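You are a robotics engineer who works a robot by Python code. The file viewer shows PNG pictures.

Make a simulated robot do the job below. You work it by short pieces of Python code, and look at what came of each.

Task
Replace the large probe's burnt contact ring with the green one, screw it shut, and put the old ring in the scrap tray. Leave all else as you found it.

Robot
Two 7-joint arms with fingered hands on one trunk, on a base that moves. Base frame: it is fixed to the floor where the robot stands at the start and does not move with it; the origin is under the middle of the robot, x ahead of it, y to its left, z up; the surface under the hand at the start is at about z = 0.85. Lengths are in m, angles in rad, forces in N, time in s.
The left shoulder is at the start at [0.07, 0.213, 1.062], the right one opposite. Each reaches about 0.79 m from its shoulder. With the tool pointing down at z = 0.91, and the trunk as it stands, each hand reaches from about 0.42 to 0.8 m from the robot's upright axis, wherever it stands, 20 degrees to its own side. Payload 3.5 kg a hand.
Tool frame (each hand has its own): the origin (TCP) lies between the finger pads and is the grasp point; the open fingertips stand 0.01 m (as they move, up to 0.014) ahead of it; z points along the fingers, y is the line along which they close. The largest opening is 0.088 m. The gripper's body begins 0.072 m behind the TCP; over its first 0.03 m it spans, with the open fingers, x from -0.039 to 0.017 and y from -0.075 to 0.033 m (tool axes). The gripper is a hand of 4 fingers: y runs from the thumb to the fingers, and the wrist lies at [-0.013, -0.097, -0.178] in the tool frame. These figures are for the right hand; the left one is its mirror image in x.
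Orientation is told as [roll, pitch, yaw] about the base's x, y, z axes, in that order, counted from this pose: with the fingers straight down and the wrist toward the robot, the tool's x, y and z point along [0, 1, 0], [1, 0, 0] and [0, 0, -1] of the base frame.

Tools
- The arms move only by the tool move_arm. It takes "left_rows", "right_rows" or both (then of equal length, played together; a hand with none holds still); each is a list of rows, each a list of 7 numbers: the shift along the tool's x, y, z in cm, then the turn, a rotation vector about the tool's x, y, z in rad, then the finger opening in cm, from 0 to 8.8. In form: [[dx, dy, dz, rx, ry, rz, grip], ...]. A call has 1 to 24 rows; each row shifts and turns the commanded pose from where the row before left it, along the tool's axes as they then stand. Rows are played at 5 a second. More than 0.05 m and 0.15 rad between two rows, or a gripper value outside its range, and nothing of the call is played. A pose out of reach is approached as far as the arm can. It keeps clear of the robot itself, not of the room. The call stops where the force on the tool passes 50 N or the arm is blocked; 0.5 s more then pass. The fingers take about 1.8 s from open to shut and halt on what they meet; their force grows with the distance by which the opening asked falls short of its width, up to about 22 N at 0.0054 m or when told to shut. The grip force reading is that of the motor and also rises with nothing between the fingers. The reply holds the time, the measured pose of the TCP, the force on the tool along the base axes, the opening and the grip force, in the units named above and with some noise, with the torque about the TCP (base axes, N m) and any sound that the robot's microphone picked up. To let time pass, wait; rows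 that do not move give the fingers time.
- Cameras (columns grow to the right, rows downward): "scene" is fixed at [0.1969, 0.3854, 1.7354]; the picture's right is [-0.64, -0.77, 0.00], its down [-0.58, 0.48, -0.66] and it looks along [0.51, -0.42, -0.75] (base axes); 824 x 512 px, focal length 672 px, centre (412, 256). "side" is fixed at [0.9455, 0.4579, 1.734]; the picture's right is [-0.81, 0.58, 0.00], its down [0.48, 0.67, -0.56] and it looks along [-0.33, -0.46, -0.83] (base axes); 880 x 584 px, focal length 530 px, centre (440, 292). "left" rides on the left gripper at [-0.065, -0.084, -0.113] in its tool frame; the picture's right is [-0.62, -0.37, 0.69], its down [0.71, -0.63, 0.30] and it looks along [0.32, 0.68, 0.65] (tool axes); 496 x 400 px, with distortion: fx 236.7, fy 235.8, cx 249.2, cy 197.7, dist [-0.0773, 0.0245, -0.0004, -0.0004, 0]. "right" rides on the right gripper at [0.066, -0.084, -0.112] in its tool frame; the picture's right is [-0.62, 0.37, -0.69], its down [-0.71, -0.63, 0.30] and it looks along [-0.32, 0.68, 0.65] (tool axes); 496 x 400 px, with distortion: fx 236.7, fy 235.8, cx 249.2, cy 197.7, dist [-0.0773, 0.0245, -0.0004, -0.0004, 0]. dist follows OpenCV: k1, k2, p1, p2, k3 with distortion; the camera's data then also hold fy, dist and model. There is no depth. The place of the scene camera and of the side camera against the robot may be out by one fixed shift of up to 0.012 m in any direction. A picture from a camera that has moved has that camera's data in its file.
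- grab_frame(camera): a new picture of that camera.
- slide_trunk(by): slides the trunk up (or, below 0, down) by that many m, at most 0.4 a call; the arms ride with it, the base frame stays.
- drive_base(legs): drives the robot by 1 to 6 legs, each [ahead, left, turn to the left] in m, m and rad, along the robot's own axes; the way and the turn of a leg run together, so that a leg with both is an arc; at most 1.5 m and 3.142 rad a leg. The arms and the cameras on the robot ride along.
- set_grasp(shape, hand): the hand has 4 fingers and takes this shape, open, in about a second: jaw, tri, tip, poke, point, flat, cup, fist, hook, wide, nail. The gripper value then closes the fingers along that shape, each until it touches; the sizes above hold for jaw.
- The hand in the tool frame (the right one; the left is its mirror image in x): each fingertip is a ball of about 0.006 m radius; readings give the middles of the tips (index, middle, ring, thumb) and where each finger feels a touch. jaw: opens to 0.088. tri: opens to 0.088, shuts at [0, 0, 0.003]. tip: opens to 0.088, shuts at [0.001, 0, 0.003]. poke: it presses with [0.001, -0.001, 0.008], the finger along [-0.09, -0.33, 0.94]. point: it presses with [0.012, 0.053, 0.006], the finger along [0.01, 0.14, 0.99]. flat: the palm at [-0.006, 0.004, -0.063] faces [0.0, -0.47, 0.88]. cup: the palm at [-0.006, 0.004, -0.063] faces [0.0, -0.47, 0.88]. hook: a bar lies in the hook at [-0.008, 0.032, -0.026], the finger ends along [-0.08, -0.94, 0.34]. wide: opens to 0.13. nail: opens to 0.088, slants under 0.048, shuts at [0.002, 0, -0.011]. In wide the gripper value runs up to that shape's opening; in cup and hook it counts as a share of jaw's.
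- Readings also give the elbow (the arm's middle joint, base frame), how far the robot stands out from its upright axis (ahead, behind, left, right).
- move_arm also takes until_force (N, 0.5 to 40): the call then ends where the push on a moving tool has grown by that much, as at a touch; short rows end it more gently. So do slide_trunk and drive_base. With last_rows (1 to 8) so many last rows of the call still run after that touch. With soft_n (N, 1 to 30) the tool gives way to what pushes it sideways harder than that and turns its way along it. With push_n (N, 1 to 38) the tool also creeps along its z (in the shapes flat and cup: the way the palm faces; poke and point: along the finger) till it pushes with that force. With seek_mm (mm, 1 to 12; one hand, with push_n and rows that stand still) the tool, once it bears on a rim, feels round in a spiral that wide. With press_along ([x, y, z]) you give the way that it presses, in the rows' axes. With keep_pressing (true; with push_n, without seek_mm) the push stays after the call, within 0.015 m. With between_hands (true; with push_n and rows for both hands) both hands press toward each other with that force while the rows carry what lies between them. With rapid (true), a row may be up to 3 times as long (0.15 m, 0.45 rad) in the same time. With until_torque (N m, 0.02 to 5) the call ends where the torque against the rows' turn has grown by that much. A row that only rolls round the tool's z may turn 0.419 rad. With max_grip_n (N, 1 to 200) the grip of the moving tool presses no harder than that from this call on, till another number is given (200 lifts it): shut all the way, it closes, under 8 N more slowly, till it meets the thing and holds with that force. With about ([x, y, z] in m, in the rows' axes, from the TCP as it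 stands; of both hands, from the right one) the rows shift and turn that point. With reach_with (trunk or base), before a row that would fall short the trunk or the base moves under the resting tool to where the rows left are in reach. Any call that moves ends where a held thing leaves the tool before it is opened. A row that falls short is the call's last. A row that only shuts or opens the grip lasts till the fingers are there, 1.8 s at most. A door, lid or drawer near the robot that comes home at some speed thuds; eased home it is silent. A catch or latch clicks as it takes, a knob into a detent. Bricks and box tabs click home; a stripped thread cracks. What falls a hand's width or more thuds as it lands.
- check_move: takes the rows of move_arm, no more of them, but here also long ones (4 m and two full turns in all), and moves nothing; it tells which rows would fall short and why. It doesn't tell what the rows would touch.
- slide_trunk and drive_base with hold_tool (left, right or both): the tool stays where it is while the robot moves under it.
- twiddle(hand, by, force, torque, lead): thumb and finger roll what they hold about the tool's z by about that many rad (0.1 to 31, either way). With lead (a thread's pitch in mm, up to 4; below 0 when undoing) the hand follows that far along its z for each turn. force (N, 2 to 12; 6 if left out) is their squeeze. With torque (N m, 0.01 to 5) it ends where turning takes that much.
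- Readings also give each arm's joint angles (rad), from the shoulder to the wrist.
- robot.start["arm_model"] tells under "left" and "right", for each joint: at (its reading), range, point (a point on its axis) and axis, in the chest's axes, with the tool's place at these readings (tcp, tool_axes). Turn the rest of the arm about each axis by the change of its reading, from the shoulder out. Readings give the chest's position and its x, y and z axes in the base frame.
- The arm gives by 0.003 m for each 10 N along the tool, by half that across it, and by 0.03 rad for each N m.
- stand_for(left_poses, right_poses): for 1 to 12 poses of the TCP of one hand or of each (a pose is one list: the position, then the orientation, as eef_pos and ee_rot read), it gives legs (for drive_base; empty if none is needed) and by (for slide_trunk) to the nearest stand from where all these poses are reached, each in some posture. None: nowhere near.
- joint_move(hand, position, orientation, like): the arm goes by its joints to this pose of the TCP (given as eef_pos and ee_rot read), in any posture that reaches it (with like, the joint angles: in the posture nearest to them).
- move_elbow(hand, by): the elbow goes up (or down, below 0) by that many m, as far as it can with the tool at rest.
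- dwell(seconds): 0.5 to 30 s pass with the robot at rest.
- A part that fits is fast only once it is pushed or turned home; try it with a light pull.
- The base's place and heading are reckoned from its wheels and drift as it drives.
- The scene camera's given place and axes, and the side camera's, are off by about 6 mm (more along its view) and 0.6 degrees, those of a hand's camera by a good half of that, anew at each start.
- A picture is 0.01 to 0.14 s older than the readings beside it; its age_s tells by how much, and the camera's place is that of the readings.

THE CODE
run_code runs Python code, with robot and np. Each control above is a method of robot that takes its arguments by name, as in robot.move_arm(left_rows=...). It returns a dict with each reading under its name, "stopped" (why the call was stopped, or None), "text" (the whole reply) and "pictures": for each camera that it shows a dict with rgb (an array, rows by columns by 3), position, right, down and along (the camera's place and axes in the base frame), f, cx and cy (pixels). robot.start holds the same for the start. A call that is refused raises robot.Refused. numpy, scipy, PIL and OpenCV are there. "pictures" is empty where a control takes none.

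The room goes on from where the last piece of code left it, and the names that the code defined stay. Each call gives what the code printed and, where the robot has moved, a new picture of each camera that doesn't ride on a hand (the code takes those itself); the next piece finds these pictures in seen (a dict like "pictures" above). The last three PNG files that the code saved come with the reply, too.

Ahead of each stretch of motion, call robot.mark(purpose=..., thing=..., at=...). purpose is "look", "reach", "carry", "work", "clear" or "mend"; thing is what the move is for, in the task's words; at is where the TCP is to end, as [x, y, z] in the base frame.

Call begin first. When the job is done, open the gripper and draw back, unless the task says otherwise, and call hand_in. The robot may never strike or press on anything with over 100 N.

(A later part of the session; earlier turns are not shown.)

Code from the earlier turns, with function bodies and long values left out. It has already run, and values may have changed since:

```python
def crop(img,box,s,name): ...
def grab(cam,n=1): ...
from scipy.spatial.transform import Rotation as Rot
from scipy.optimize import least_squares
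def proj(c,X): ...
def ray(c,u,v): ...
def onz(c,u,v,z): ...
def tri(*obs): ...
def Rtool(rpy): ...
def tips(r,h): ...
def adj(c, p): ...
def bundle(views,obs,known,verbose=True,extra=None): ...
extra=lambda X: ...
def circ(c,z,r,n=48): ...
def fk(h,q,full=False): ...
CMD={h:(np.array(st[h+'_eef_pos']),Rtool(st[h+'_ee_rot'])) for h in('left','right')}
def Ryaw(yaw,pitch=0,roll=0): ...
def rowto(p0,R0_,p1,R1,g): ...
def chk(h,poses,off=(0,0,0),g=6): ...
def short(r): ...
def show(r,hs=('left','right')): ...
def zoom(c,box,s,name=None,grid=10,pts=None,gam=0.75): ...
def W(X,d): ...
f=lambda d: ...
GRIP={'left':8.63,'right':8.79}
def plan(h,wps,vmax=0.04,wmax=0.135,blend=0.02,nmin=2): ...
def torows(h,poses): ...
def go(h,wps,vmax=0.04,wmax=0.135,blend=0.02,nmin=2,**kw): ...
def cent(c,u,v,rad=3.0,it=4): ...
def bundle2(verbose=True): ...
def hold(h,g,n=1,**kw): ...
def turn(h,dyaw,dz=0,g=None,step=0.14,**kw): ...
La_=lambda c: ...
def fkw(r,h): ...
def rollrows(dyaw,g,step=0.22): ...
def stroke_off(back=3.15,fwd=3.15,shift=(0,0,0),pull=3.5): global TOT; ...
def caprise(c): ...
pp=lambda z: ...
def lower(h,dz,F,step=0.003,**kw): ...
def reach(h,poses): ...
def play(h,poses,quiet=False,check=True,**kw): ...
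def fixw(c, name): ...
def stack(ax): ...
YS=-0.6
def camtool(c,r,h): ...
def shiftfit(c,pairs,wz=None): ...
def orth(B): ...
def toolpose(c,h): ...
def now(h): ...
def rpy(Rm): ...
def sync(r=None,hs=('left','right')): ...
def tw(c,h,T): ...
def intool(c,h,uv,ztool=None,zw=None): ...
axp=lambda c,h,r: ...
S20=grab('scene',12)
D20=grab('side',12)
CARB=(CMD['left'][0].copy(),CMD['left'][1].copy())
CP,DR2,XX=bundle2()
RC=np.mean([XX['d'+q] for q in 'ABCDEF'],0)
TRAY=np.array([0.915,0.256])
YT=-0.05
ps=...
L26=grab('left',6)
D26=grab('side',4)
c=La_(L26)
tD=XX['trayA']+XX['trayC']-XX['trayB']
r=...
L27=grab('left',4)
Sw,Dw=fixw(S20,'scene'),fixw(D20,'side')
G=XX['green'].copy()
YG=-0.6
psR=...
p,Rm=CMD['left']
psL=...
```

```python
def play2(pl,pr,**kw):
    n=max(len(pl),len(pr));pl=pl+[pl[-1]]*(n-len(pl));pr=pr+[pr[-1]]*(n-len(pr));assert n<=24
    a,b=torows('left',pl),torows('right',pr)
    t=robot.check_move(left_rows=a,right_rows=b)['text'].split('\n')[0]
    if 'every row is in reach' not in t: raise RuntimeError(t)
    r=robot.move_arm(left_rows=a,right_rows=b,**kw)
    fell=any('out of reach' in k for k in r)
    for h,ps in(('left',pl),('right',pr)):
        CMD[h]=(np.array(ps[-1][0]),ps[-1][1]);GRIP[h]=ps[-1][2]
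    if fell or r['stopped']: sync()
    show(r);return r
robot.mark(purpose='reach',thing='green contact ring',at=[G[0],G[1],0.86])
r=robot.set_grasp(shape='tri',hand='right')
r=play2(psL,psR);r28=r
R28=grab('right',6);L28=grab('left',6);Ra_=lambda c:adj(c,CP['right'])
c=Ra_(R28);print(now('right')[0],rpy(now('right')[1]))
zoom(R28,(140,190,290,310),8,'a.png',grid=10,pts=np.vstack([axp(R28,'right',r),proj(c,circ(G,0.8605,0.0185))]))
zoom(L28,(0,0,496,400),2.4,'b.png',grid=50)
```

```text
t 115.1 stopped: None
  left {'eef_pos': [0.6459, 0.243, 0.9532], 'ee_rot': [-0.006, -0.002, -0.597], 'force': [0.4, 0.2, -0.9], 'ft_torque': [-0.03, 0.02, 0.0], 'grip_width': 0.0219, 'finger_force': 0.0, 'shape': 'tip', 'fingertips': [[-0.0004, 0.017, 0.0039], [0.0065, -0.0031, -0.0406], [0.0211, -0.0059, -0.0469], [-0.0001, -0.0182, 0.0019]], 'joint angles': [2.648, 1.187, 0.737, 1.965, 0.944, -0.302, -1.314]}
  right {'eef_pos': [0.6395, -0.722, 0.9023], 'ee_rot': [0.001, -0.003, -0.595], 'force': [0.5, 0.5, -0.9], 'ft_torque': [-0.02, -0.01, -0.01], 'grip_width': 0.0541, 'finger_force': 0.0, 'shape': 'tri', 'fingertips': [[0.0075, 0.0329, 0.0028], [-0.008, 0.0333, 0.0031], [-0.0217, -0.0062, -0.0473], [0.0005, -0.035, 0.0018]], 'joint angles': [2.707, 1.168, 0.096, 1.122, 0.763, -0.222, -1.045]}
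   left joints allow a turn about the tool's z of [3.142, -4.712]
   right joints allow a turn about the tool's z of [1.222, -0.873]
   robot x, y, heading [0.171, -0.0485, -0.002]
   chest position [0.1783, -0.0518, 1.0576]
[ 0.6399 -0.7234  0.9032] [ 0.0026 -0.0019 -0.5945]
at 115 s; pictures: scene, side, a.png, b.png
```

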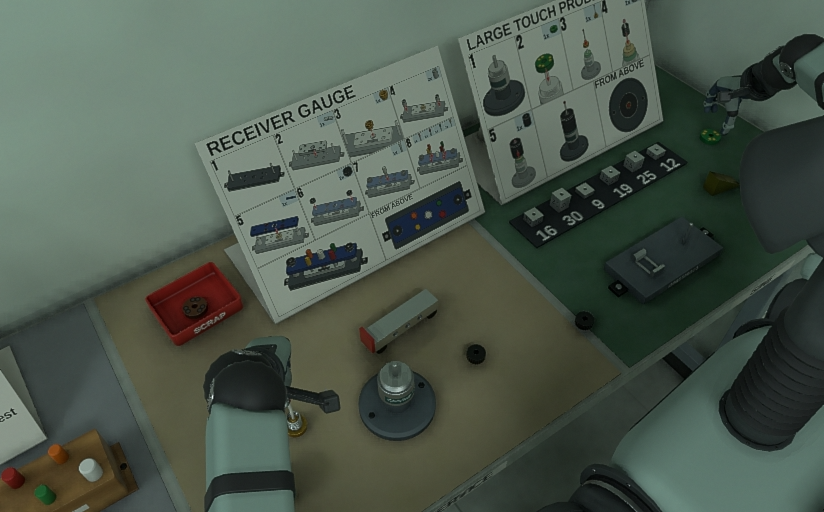

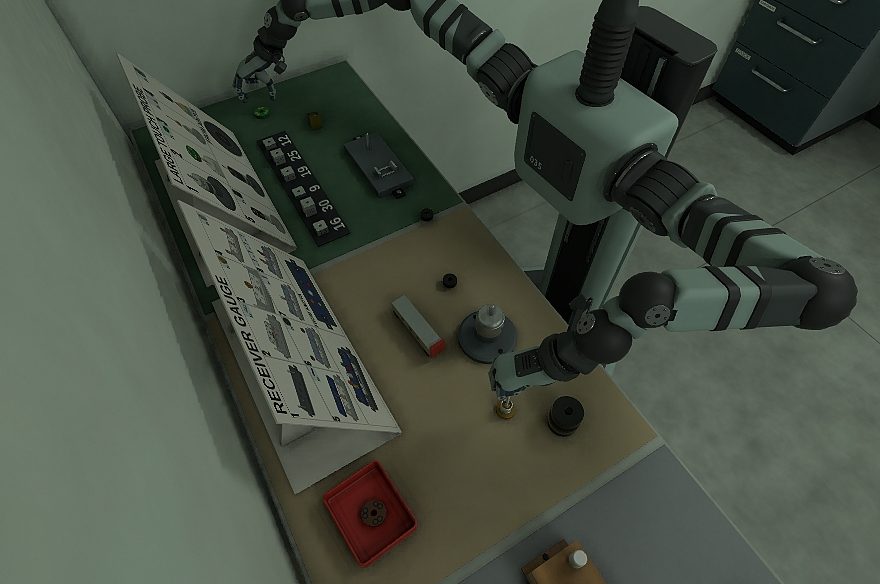

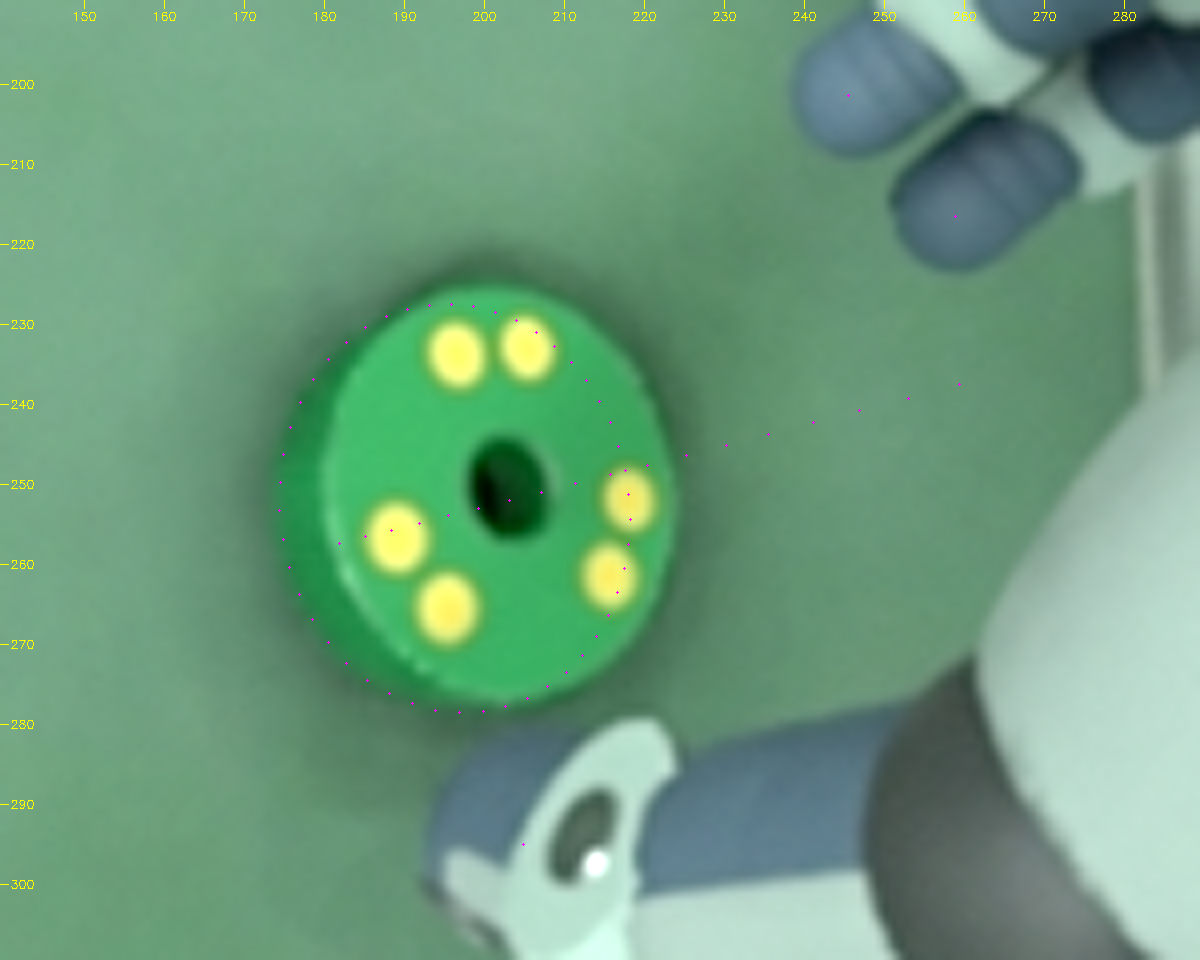

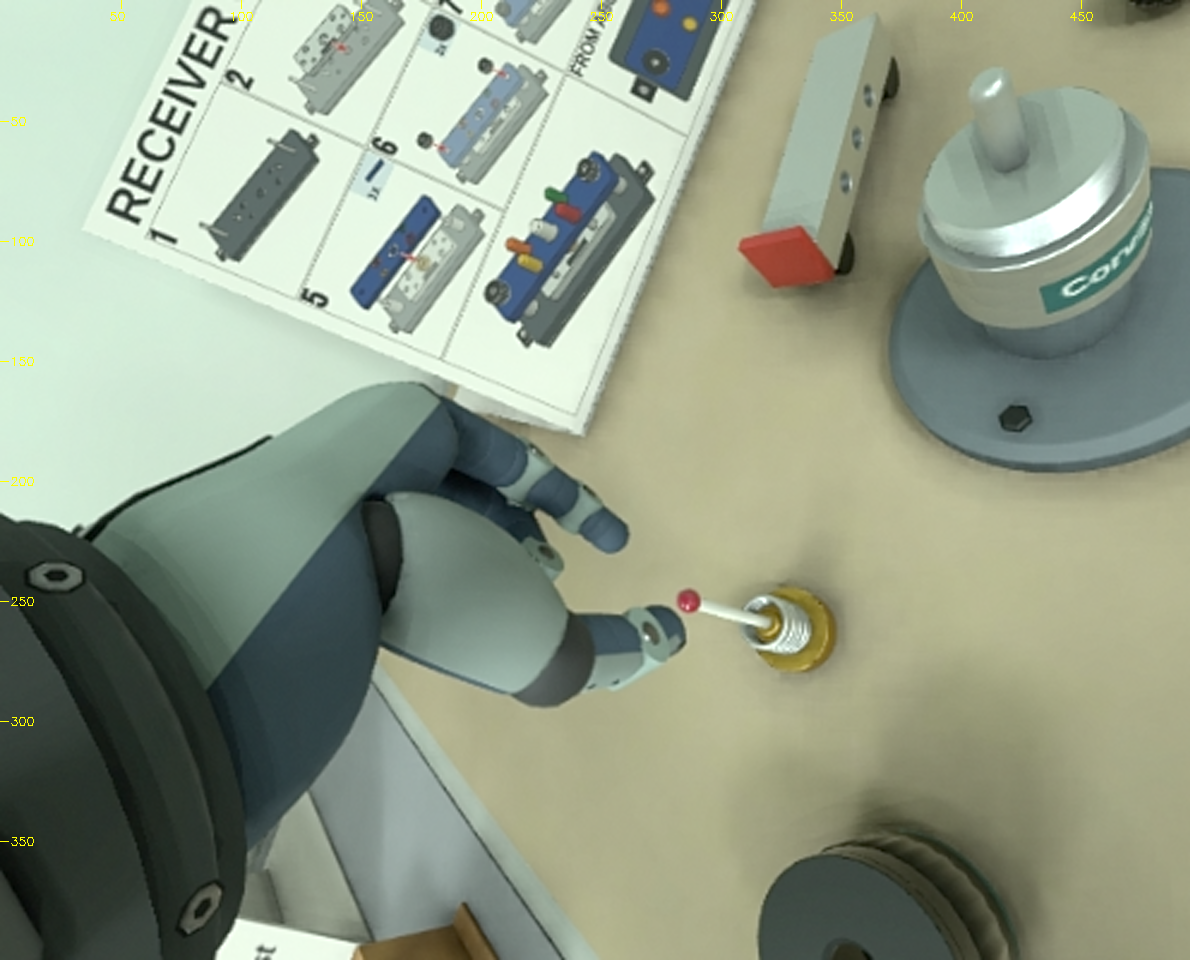

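```python
DD=np.array([XX['d'+q]-RC for q in 'ABCDEF']);print(np.hypot(DD[:,0],DD[:,1]),np.degrees(np.arctan2(DD[:,1],DD[:,0])))
RD=np.hypot(DD[:,0],DD[:,1]).mean();an=np.degrees(np.arctan2(DD[:,1],DD[:,0]));HA=np.radians(np.mean([(an[0]-an[1])%360,(an[2]-an[3])%360,(an[4]-an[5])%360])/2);print(RD,np.degrees(HA))
def dots(cn,th,tilt=(0,0)):
    a=np.array([th+k*2*np.pi/3+s*HA for k in range(3) for s in(-1,1)])
    return cn+Rot.from_rotvec([tilt[0],tilt[1],0]).apply(np.stack([RD*np.cos(a),RD*np.sin(a),0*a],1))
def ringfit(cs,c0,free_tilt=False):
    # cs: list of (camera, [uv...]); nearest-dot matching
    best=None
    for th in np.arange(0,2.1,0.2):
        def f(x):
            X=dots(x[:3],x[3],x[4:6]);out=[]
            for c,uvs in cs:
                P_=proj(c,X)
                Pm=P_-P_.mean(0)+0
                for uv in uvs:
                    j=np.argmin(np.linalg.norm(P_-uv,axis=1));out+=list(P_[j]-uv)
            return np.r_[out,x[4:6]*(2 if free_tilt else 300)]
        s=least_squares(f,np.r_[c0,th,0,0],x_scale=[.001]*3+[.1,.02,.02])
        if best is None or s.cost<best.cost: best=s
    print('rms px',np.sqrt(np.mean(best.fun**2)));return best.x
c=Ra_(R28)
uvs=[cent(R28,*q,5.3) for q in [(196.5,233.8),(205.4,233),(218,251.9),(215.5,261.5),(195.3,265.5),(189.2,256.7)]];print(np.array(uvs))
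x=ringfit([(c,uvs)],onz(c,203.3,250.5,0.862));print(x)
p,Rm=toolpose(R28,'right');print('in tool',Rm.T@(x[:3]-p))
print('tri',tri((c,203.3,250.5),(Sw,710.5,134.4),(Dw,261,110.7)))
S28=grab('scene',6);D28=grab('side',6)
zoom(S28,(690,85,750,150),14,'a.png',pts=proj(fixw(S28,'scene'),tw(R28,'right',r28['right_fingertips'])))
zoom(D28,(225,65,295,125),14,'b.png',pts=proj(fixw(D28,'side'),tw(R28,'right',r28['right_fingertips'])))
```

```text
[0.0132 0.0133 0.0133 0.0134 0.0132 0.0132] [ -47.811   -81.3914 -167.7415  158.0796   71.4177   38.719 ]
0.01324932741239042 16.742976144494033
[[196.66 233.83]
 [205.35 233.  ]
 [218.23 252.08]
 [215.76 261.57]
 [195.37 265.42]
 [189.18 256.77]]
rms px 0.06733903062490929
[ 0.6426 -0.728   0.862   0.2196  0.      0.    ]
in tool [-0.0024  0.0047  0.0412]
tri (array([ 0.6415, -0.7267,  0.8609]), [0.0017, 0.0006, 0.0015])
at 115 s; pictures: a.png, b.png
```

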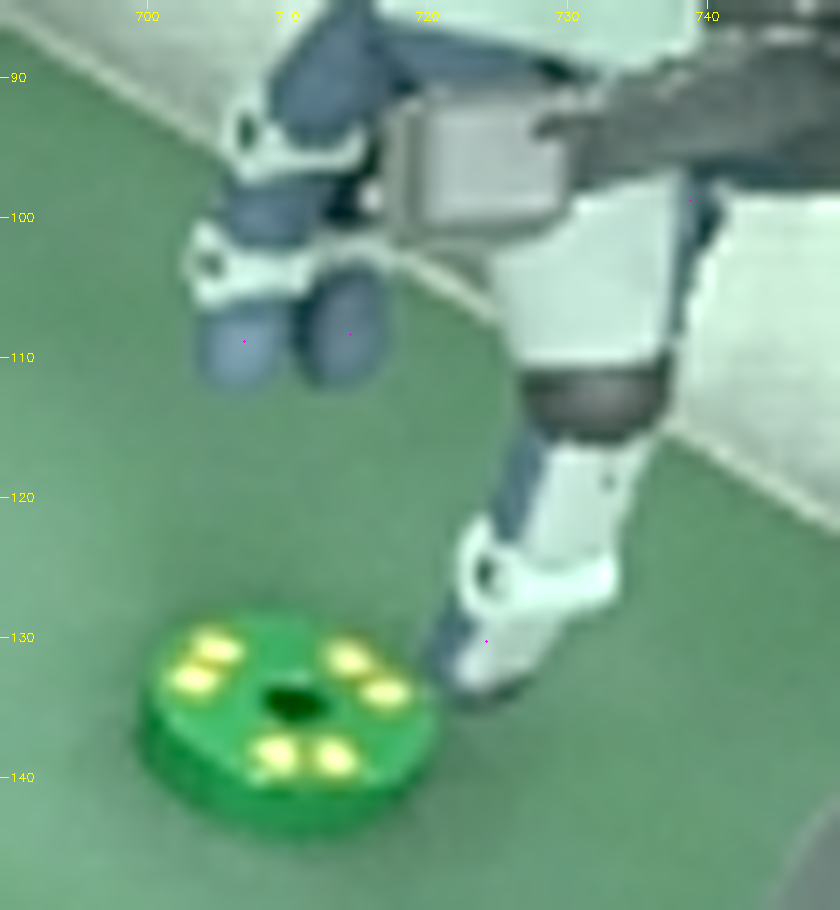

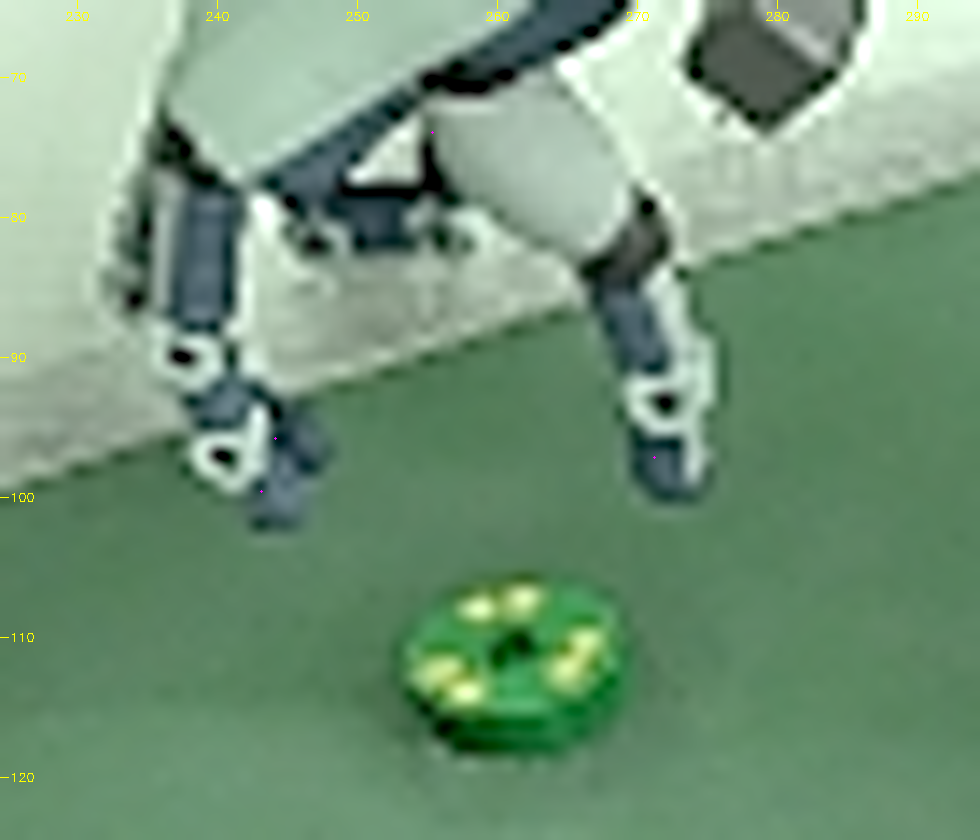

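```python
pc,Rc=CMD['right'];dl=x[:3]-p
tgt=pc+dl+[0,0,0.004]
r=play('right',plan('right',[(tgt+[0,0,0.015],Rc,5.2),(tgt,Rc,4.9)],vmax=0.015,blend=0.01));r29=r
R29=grab('right',6);c=Ra_(R29)
def autodots(cimg,c,cn,th,rad):
    P_=proj(c,dots(cn,th));return [cent(cimg,*q,rad,8) for q in P_]
uvs=autodots(R29,c,x[:3],x[3],6.2);print(np.array(uvs))
zoom(R29,(170,180,300,300),8,'a.png',grid=10,pts=np.vstack([axp(R29,'right',r),uvs]))
```

```text
t 116.6 stopped: None
  right {'eef_pos': [0.6436, -0.7281, 0.8646], 'ee_rot': [0.001, -0.003, -0.595], 'force': [0.4, 1.6, 0.6], 'ft_torque': [-0.01, -0.03, -0.04], 'grip_width': 0.0486, 'finger_force': 0.0, 'shape': 'tri', 'fingertips': [[0.007, 0.0312, 0.0027], [-0.0084, 0.031, 0.0028], [-0.0217, -0.0062, -0.0473], [-0.0003, -0.0302, 0.0019]], 'joint angles': [2.581, 1.197, 0.12, 1.108, 0.66, -0.204, -1.018]}
   right joints allow a turn about the tool's z of [1.222, -0.873]
   robot x, y, heading [0.171, -0.0485, -0.002]
   chest position [0.1784, -0.052, 1.0576]
  cmd [ 0.6437 -0.7284  0.8628] err [-0.0001  0.0003  0.0018]
[[233.07 225.15]
 [223.94 225.77]
 [216.52 253.25]
 [223.89 263.91]
 [246.03 259.37]
 [248.27 248.05]]
at 117 s; pictures: scene, side, a.png
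```

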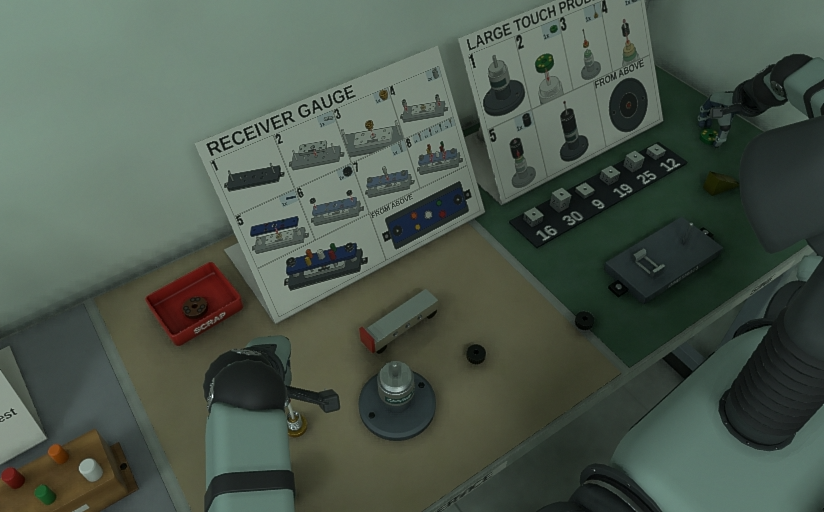

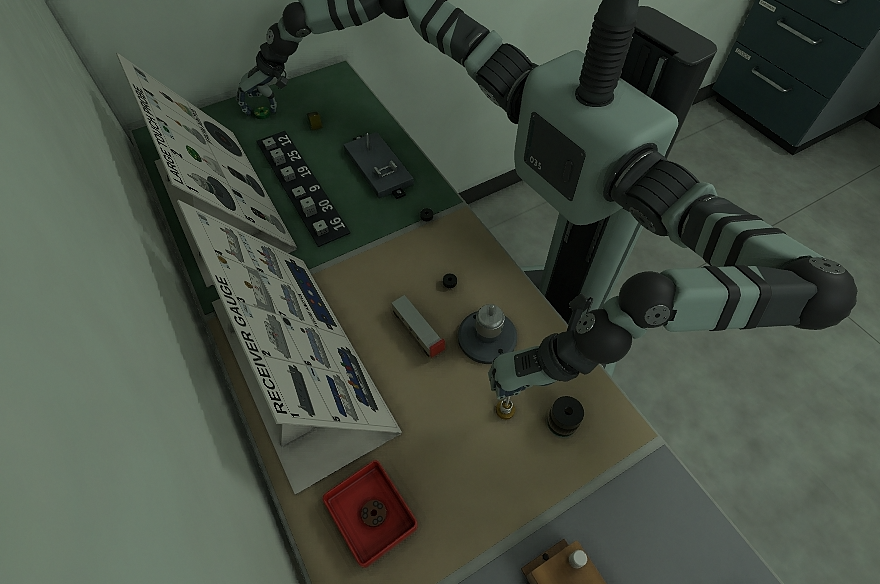

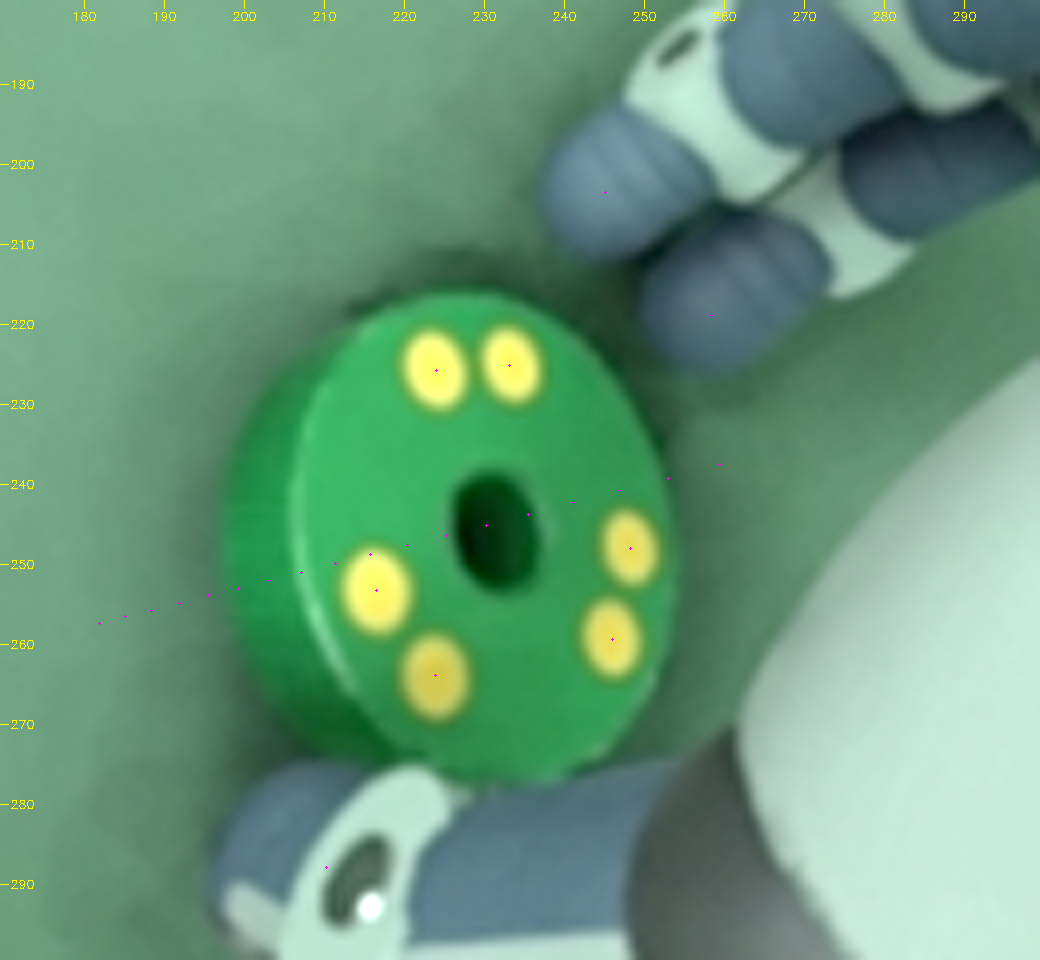

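```python
x2=ringfit([(c,uvs)],x[:3]);p,Rm=toolpose(R29,'right');e=Rm.T@(x2[:3]-p);print(x2,'in tool',e)
dz=float(np.clip(e[2]+0.001,0.002,0.006));print(dz)
pc,Rc=CMD['right']
q=pc+Rc@np.array([np.clip(e[0],-.001,.001),np.clip(e[1],-.001,.001),0])
r=play('right',[(q+[0,0,-dz*0.5],Rc,4.5),(q+[0,0,-dz],Rc,4.3)],until_force=2.0)
if r['stopped']:
    pc,Rc=CMD['right'];r=play('right',[(pc+[0,0,0.001],Rc,4.3)])
r=hold('right',2.6,1,max_grip_n=9);r30=r
R30=grab('right',6)
zoom(R30,(170,180,300,300),8,'a.png',grid=10,pts=axp(R30,'right',r))
```

```text
rms px 0.10818906766805048
[ 0.6426 -0.7286  0.8617  0.2175 -0.      0.0001] in tool [-0.0003 -0.0007  0.0028]
0.003753836149679927
t 117.5 stopped: None
  right {'eef_pos': [0.643, -0.728, 0.8605], 'ee_rot': [-0.001, -0.003, -0.595], 'force': [-0.6, -0.2, 0.1], 'ft_torque': [0.01, 0.02, 0.01], 'grip_width': 0.0428, 'finger_force': 0.0, 'shape': 'tri', 'fingertips': [[0.0073, 0.0275, 0.0025], [-0.0075, 0.026, 0.0033], [-0.0209, -0.0067, -0.0458], [-0.0009, -0.0282, 0.0012]], 'joint angles': [2.567, 1.199, 0.124, 1.107, 0.651, -0.202, -1.014]}
   right joints allow a turn about the tool's z of [1.222, -0.873]
   robot x, y, heading [0.171, -0.0485, -0.002]
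   chest position [0.1783, -0.0519, 1.0576]
  cmd [ 0.643  -0.7282  0.8591] err [0.     0.0002 0.0014]
t 118.8 stopped: None
  right {'eef_pos': [0.6427, -0.7271, 0.8605], 'ee_rot': [0.001, -0.003, -0.595], 'force': [-0.1, 0.2, 0.5], 'mean force': [0.59, 0.03, -0.04], 'ft_torque': [0.02, 0.01, -0.04], 'grip_width': 0.0325, 'finger_force': 8.8, 'shape': 'tri', 'fingertips': [[0.0074, 0.0223, 0.0032], [-0.0083, 0.0221, 0.0033], [-0.0202, -0.0057, -0.0502], [0.0011, -0.0217, 0.0026]], 'touch': [[0.0055, 0.0185, 0.003], [-0.0061, 0.0182, 0.0025], None, [0.0009, -0.0178, 0.0015]], 'joint angles': [2.574, 1.201, 0.122, 1.11, 0.653, -0.201, -1.016]}
   right joints allow a turn about the tool's z of [1.222, -0.873]
   robot x, y, heading [0.171, -0.0485, -0.002]
   chest position [0.1784, -0.052, 1.0576]
  cmd [ 0.643  -0.7282  0.8591] err [-0.0003  0.0011  0.0014]
at 119 s; pictures: scene, side, a.png
```

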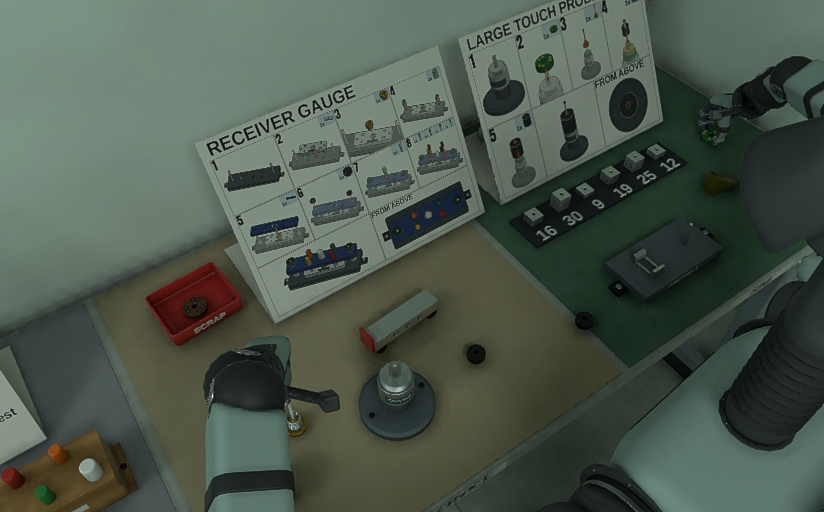

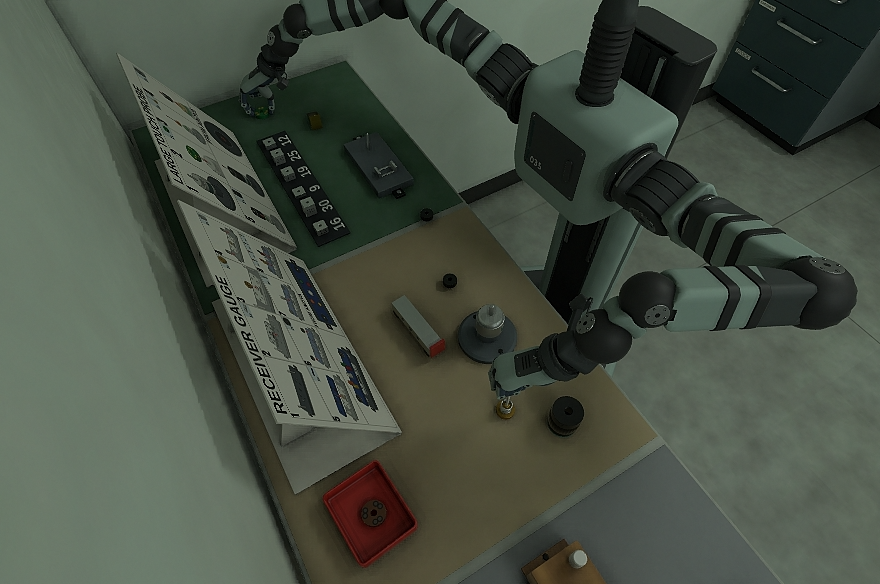

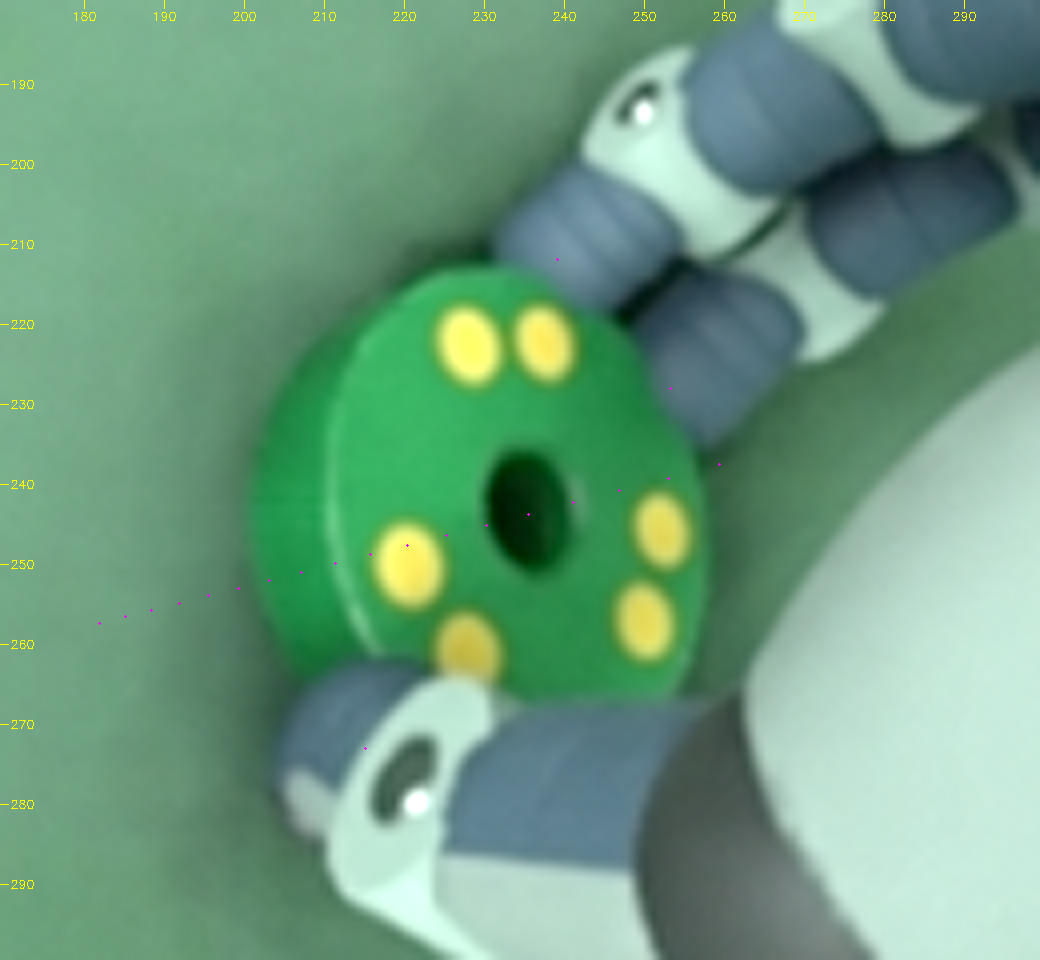

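```python
POST=XX['post'].copy();YI=0.8
robot.mark(purpose='carry',thing='green contact ring',at=[POST[0],POST[1],0.946])
pc,Rc=CMD['right']
ps=plan('right',[(pc+[0,0,0.09],Rc,2.6),(np.r_[0.645,-0.55,1.0],Ryaw(-0.35),2.6),(np.r_[0.64,-0.15,1.0],Ryaw(0.4),2.6),(np.r_[0.585,0.09,1.0],Ryaw(YI),2.6),(np.r_[POST[:2],0.984],Ryaw(YI),2.6)],vmax=0.046,blend=0.05)
print(len(ps),max(np.linalg.norm(q[:3]) for q in torows('right',ps)),reach('right',ps+[(np.r_[POST[:2],0.94],Ryaw(YI),2.6)]))
r=play('right',ps);r31=r
R31=grab('right',6);L31=grab('left',6)
zoom(R31,(140,190,290,310),8,'a.png',grid=10,pts=np.vstack([axp(R31,'right',r),proj(Ra_(R31),POST)]))
zoom(L31,(350,0,496,140),7,'b.png',grid=10,pts=proj(La_(L31),POST))
print(now('right')[0],rpy(now('right')[1]))
```

```text
23 4.375645141941929 every row is in reach
t 124.5 stopped: None
  right {'eef_pos': [0.5785, 0.1155, 0.985], 'ee_rot': [-0.005, -0.003, 0.801], 'force': [0.2, -0.7, -0.2], 'ft_torque': [0.0, -0.03, 0.02], 'grip_width': 0.0315, 'finger_force': 9.0, 'shape': 'tri', 'fingertips': [[0.0075, 0.0209, 0.0031], [-0.0083, 0.0213, 0.0029], [-0.0211, -0.0042, -0.0548], [0.0006, -0.0221, 0.002]], 'touch': [[0.0055, 0.0178, 0.0026], [-0.0064, 0.0186, 0.0029], None, [0.0002, -0.0182, 0.0025]], 'joint angles': [2.454, -0.086, 1.255, 1.737, 0.721, -0.19, -0.318]}
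   right joints allow a turn about the tool's z of [0.349, -1.92]
   robot x, y, heading [0.171, -0.0485, -0.002]
   chest position [0.178, -0.0494, 1.0572]
  cmd [0.5783 0.1146 0.984 ] err [0.0002 0.0009 0.001 ]
[0.5763 0.1134 0.9856] [-0.0035 -0.0014  0.8015]
at 124 s; pictures: scene, side, a.png, b.png
```

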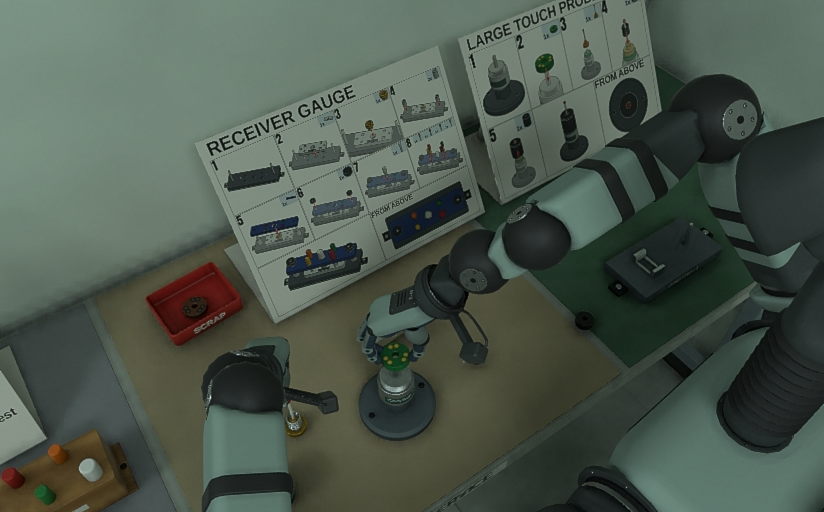

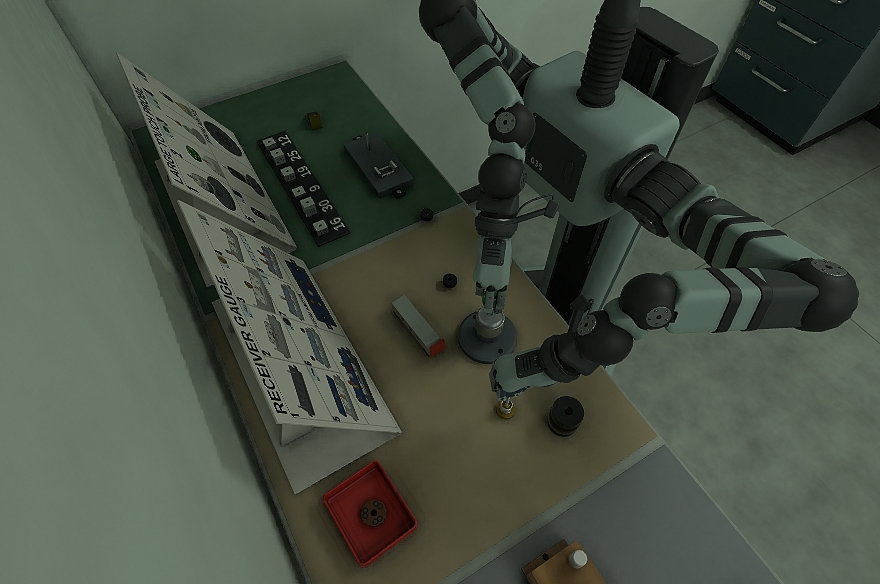

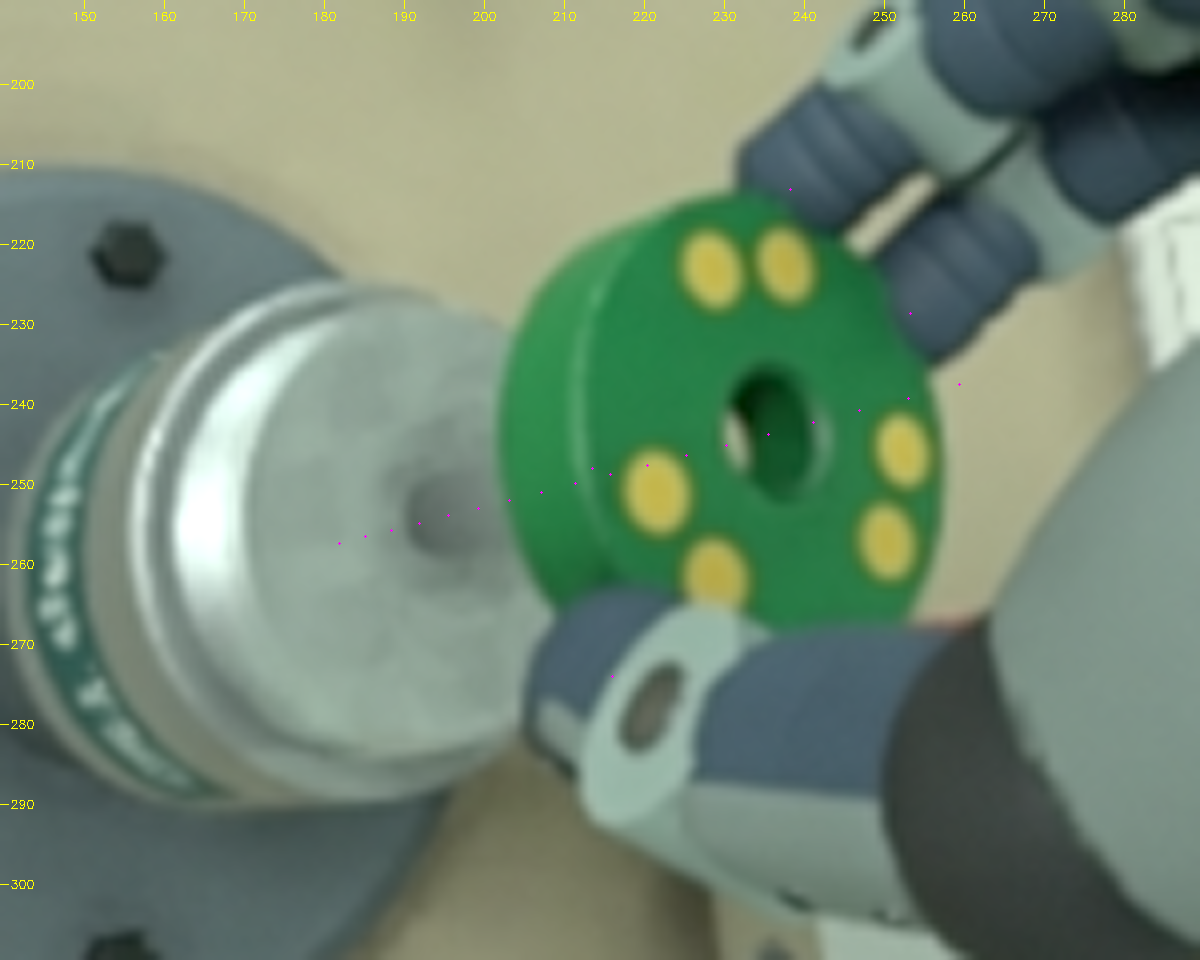

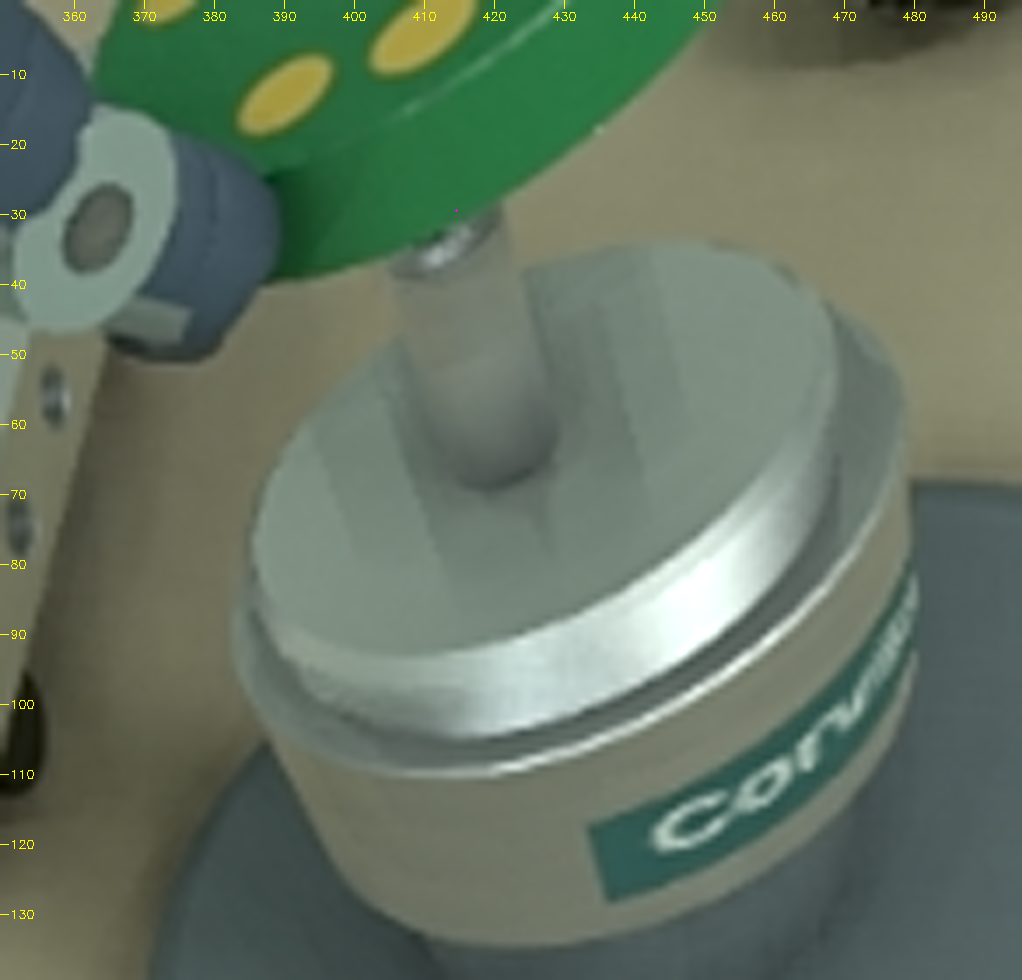

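```python
S31=grab('scene',10)
c=Ra_(R31)
uvs=[cent(R31,*q,6.2,8) for q in [(228.4,223),(237.7,222.6),(252.2,245.8),(250.4,257.1),(221.6,251)]]
xr=ringfit([(c,uvs)],np.r_[0.577,0.114,0.986],free_tilt=True);print('ring free tilt',xr)
xr=ringfit([(c,uvs)],np.r_[0.577,0.114,0.986]);print('ring',xr)
b2=cent(R31,155.4,221.4,6.5,8);b1=cent(R31,154.7,310.3,7,8);print(b1,b2)
d=shiftfit(c,[(XX['bolt2'],b2),(XX['bolt1'],b1)]);print('shift',d,'axis',POST+d, 'mid bolts',(XX['bolt1']+XX['bolt2'])/2)
ax=POST+d
zoom(c,(135,200,265,325),8,'a.png',pts=proj(c,np.vstack([circ(ax,0.935+d[2],0.0212),circ(ax,0.935+d[2],0.004,16),circ(ax,0.9255+d[2],0.025),dots(xr[:3],xr[3])])))
Sw=fixw(S31,'scene')
zoom(Sw,(370,330,425,405),14,'b.png',grid=5,pts=proj(Sw,np.vstack([dots(xr[:3]-d,xr[3]),circ(POST,0.935,0.0212)])))
cl=La_(L31)
zoom(cl,(350,0,496,140),7,'c.png',pts=proj(cl,np.vstack([dots(xr[:3]-d,xr[3]),circ(POST,0.935,0.0212),circ(POST,0.935,0.004,16)])))
```

```text
rms px 0.7584231791603898
ring free tilt [ 0.5769  0.1135  0.9868 -0.4839 -0.0341 -0.0607]
rms px 0.8511656387704425
ring [ 0.575   0.1131  0.989  -0.4665 -0.0002 -0.0002]
(np.float64(154.26), np.float64(311.08)) (np.float64(155.56), np.float64(222.06))
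res [-0.0592 -0.0233  0.0578  0.0183]
shift [-0.0003 -0.0012 -0.0002] axis [0.578  0.1134 0.9605] mid bolts [0.5781 0.1143 0.8667]
at 124 s; pictures: a.png, b.png, c.png
```

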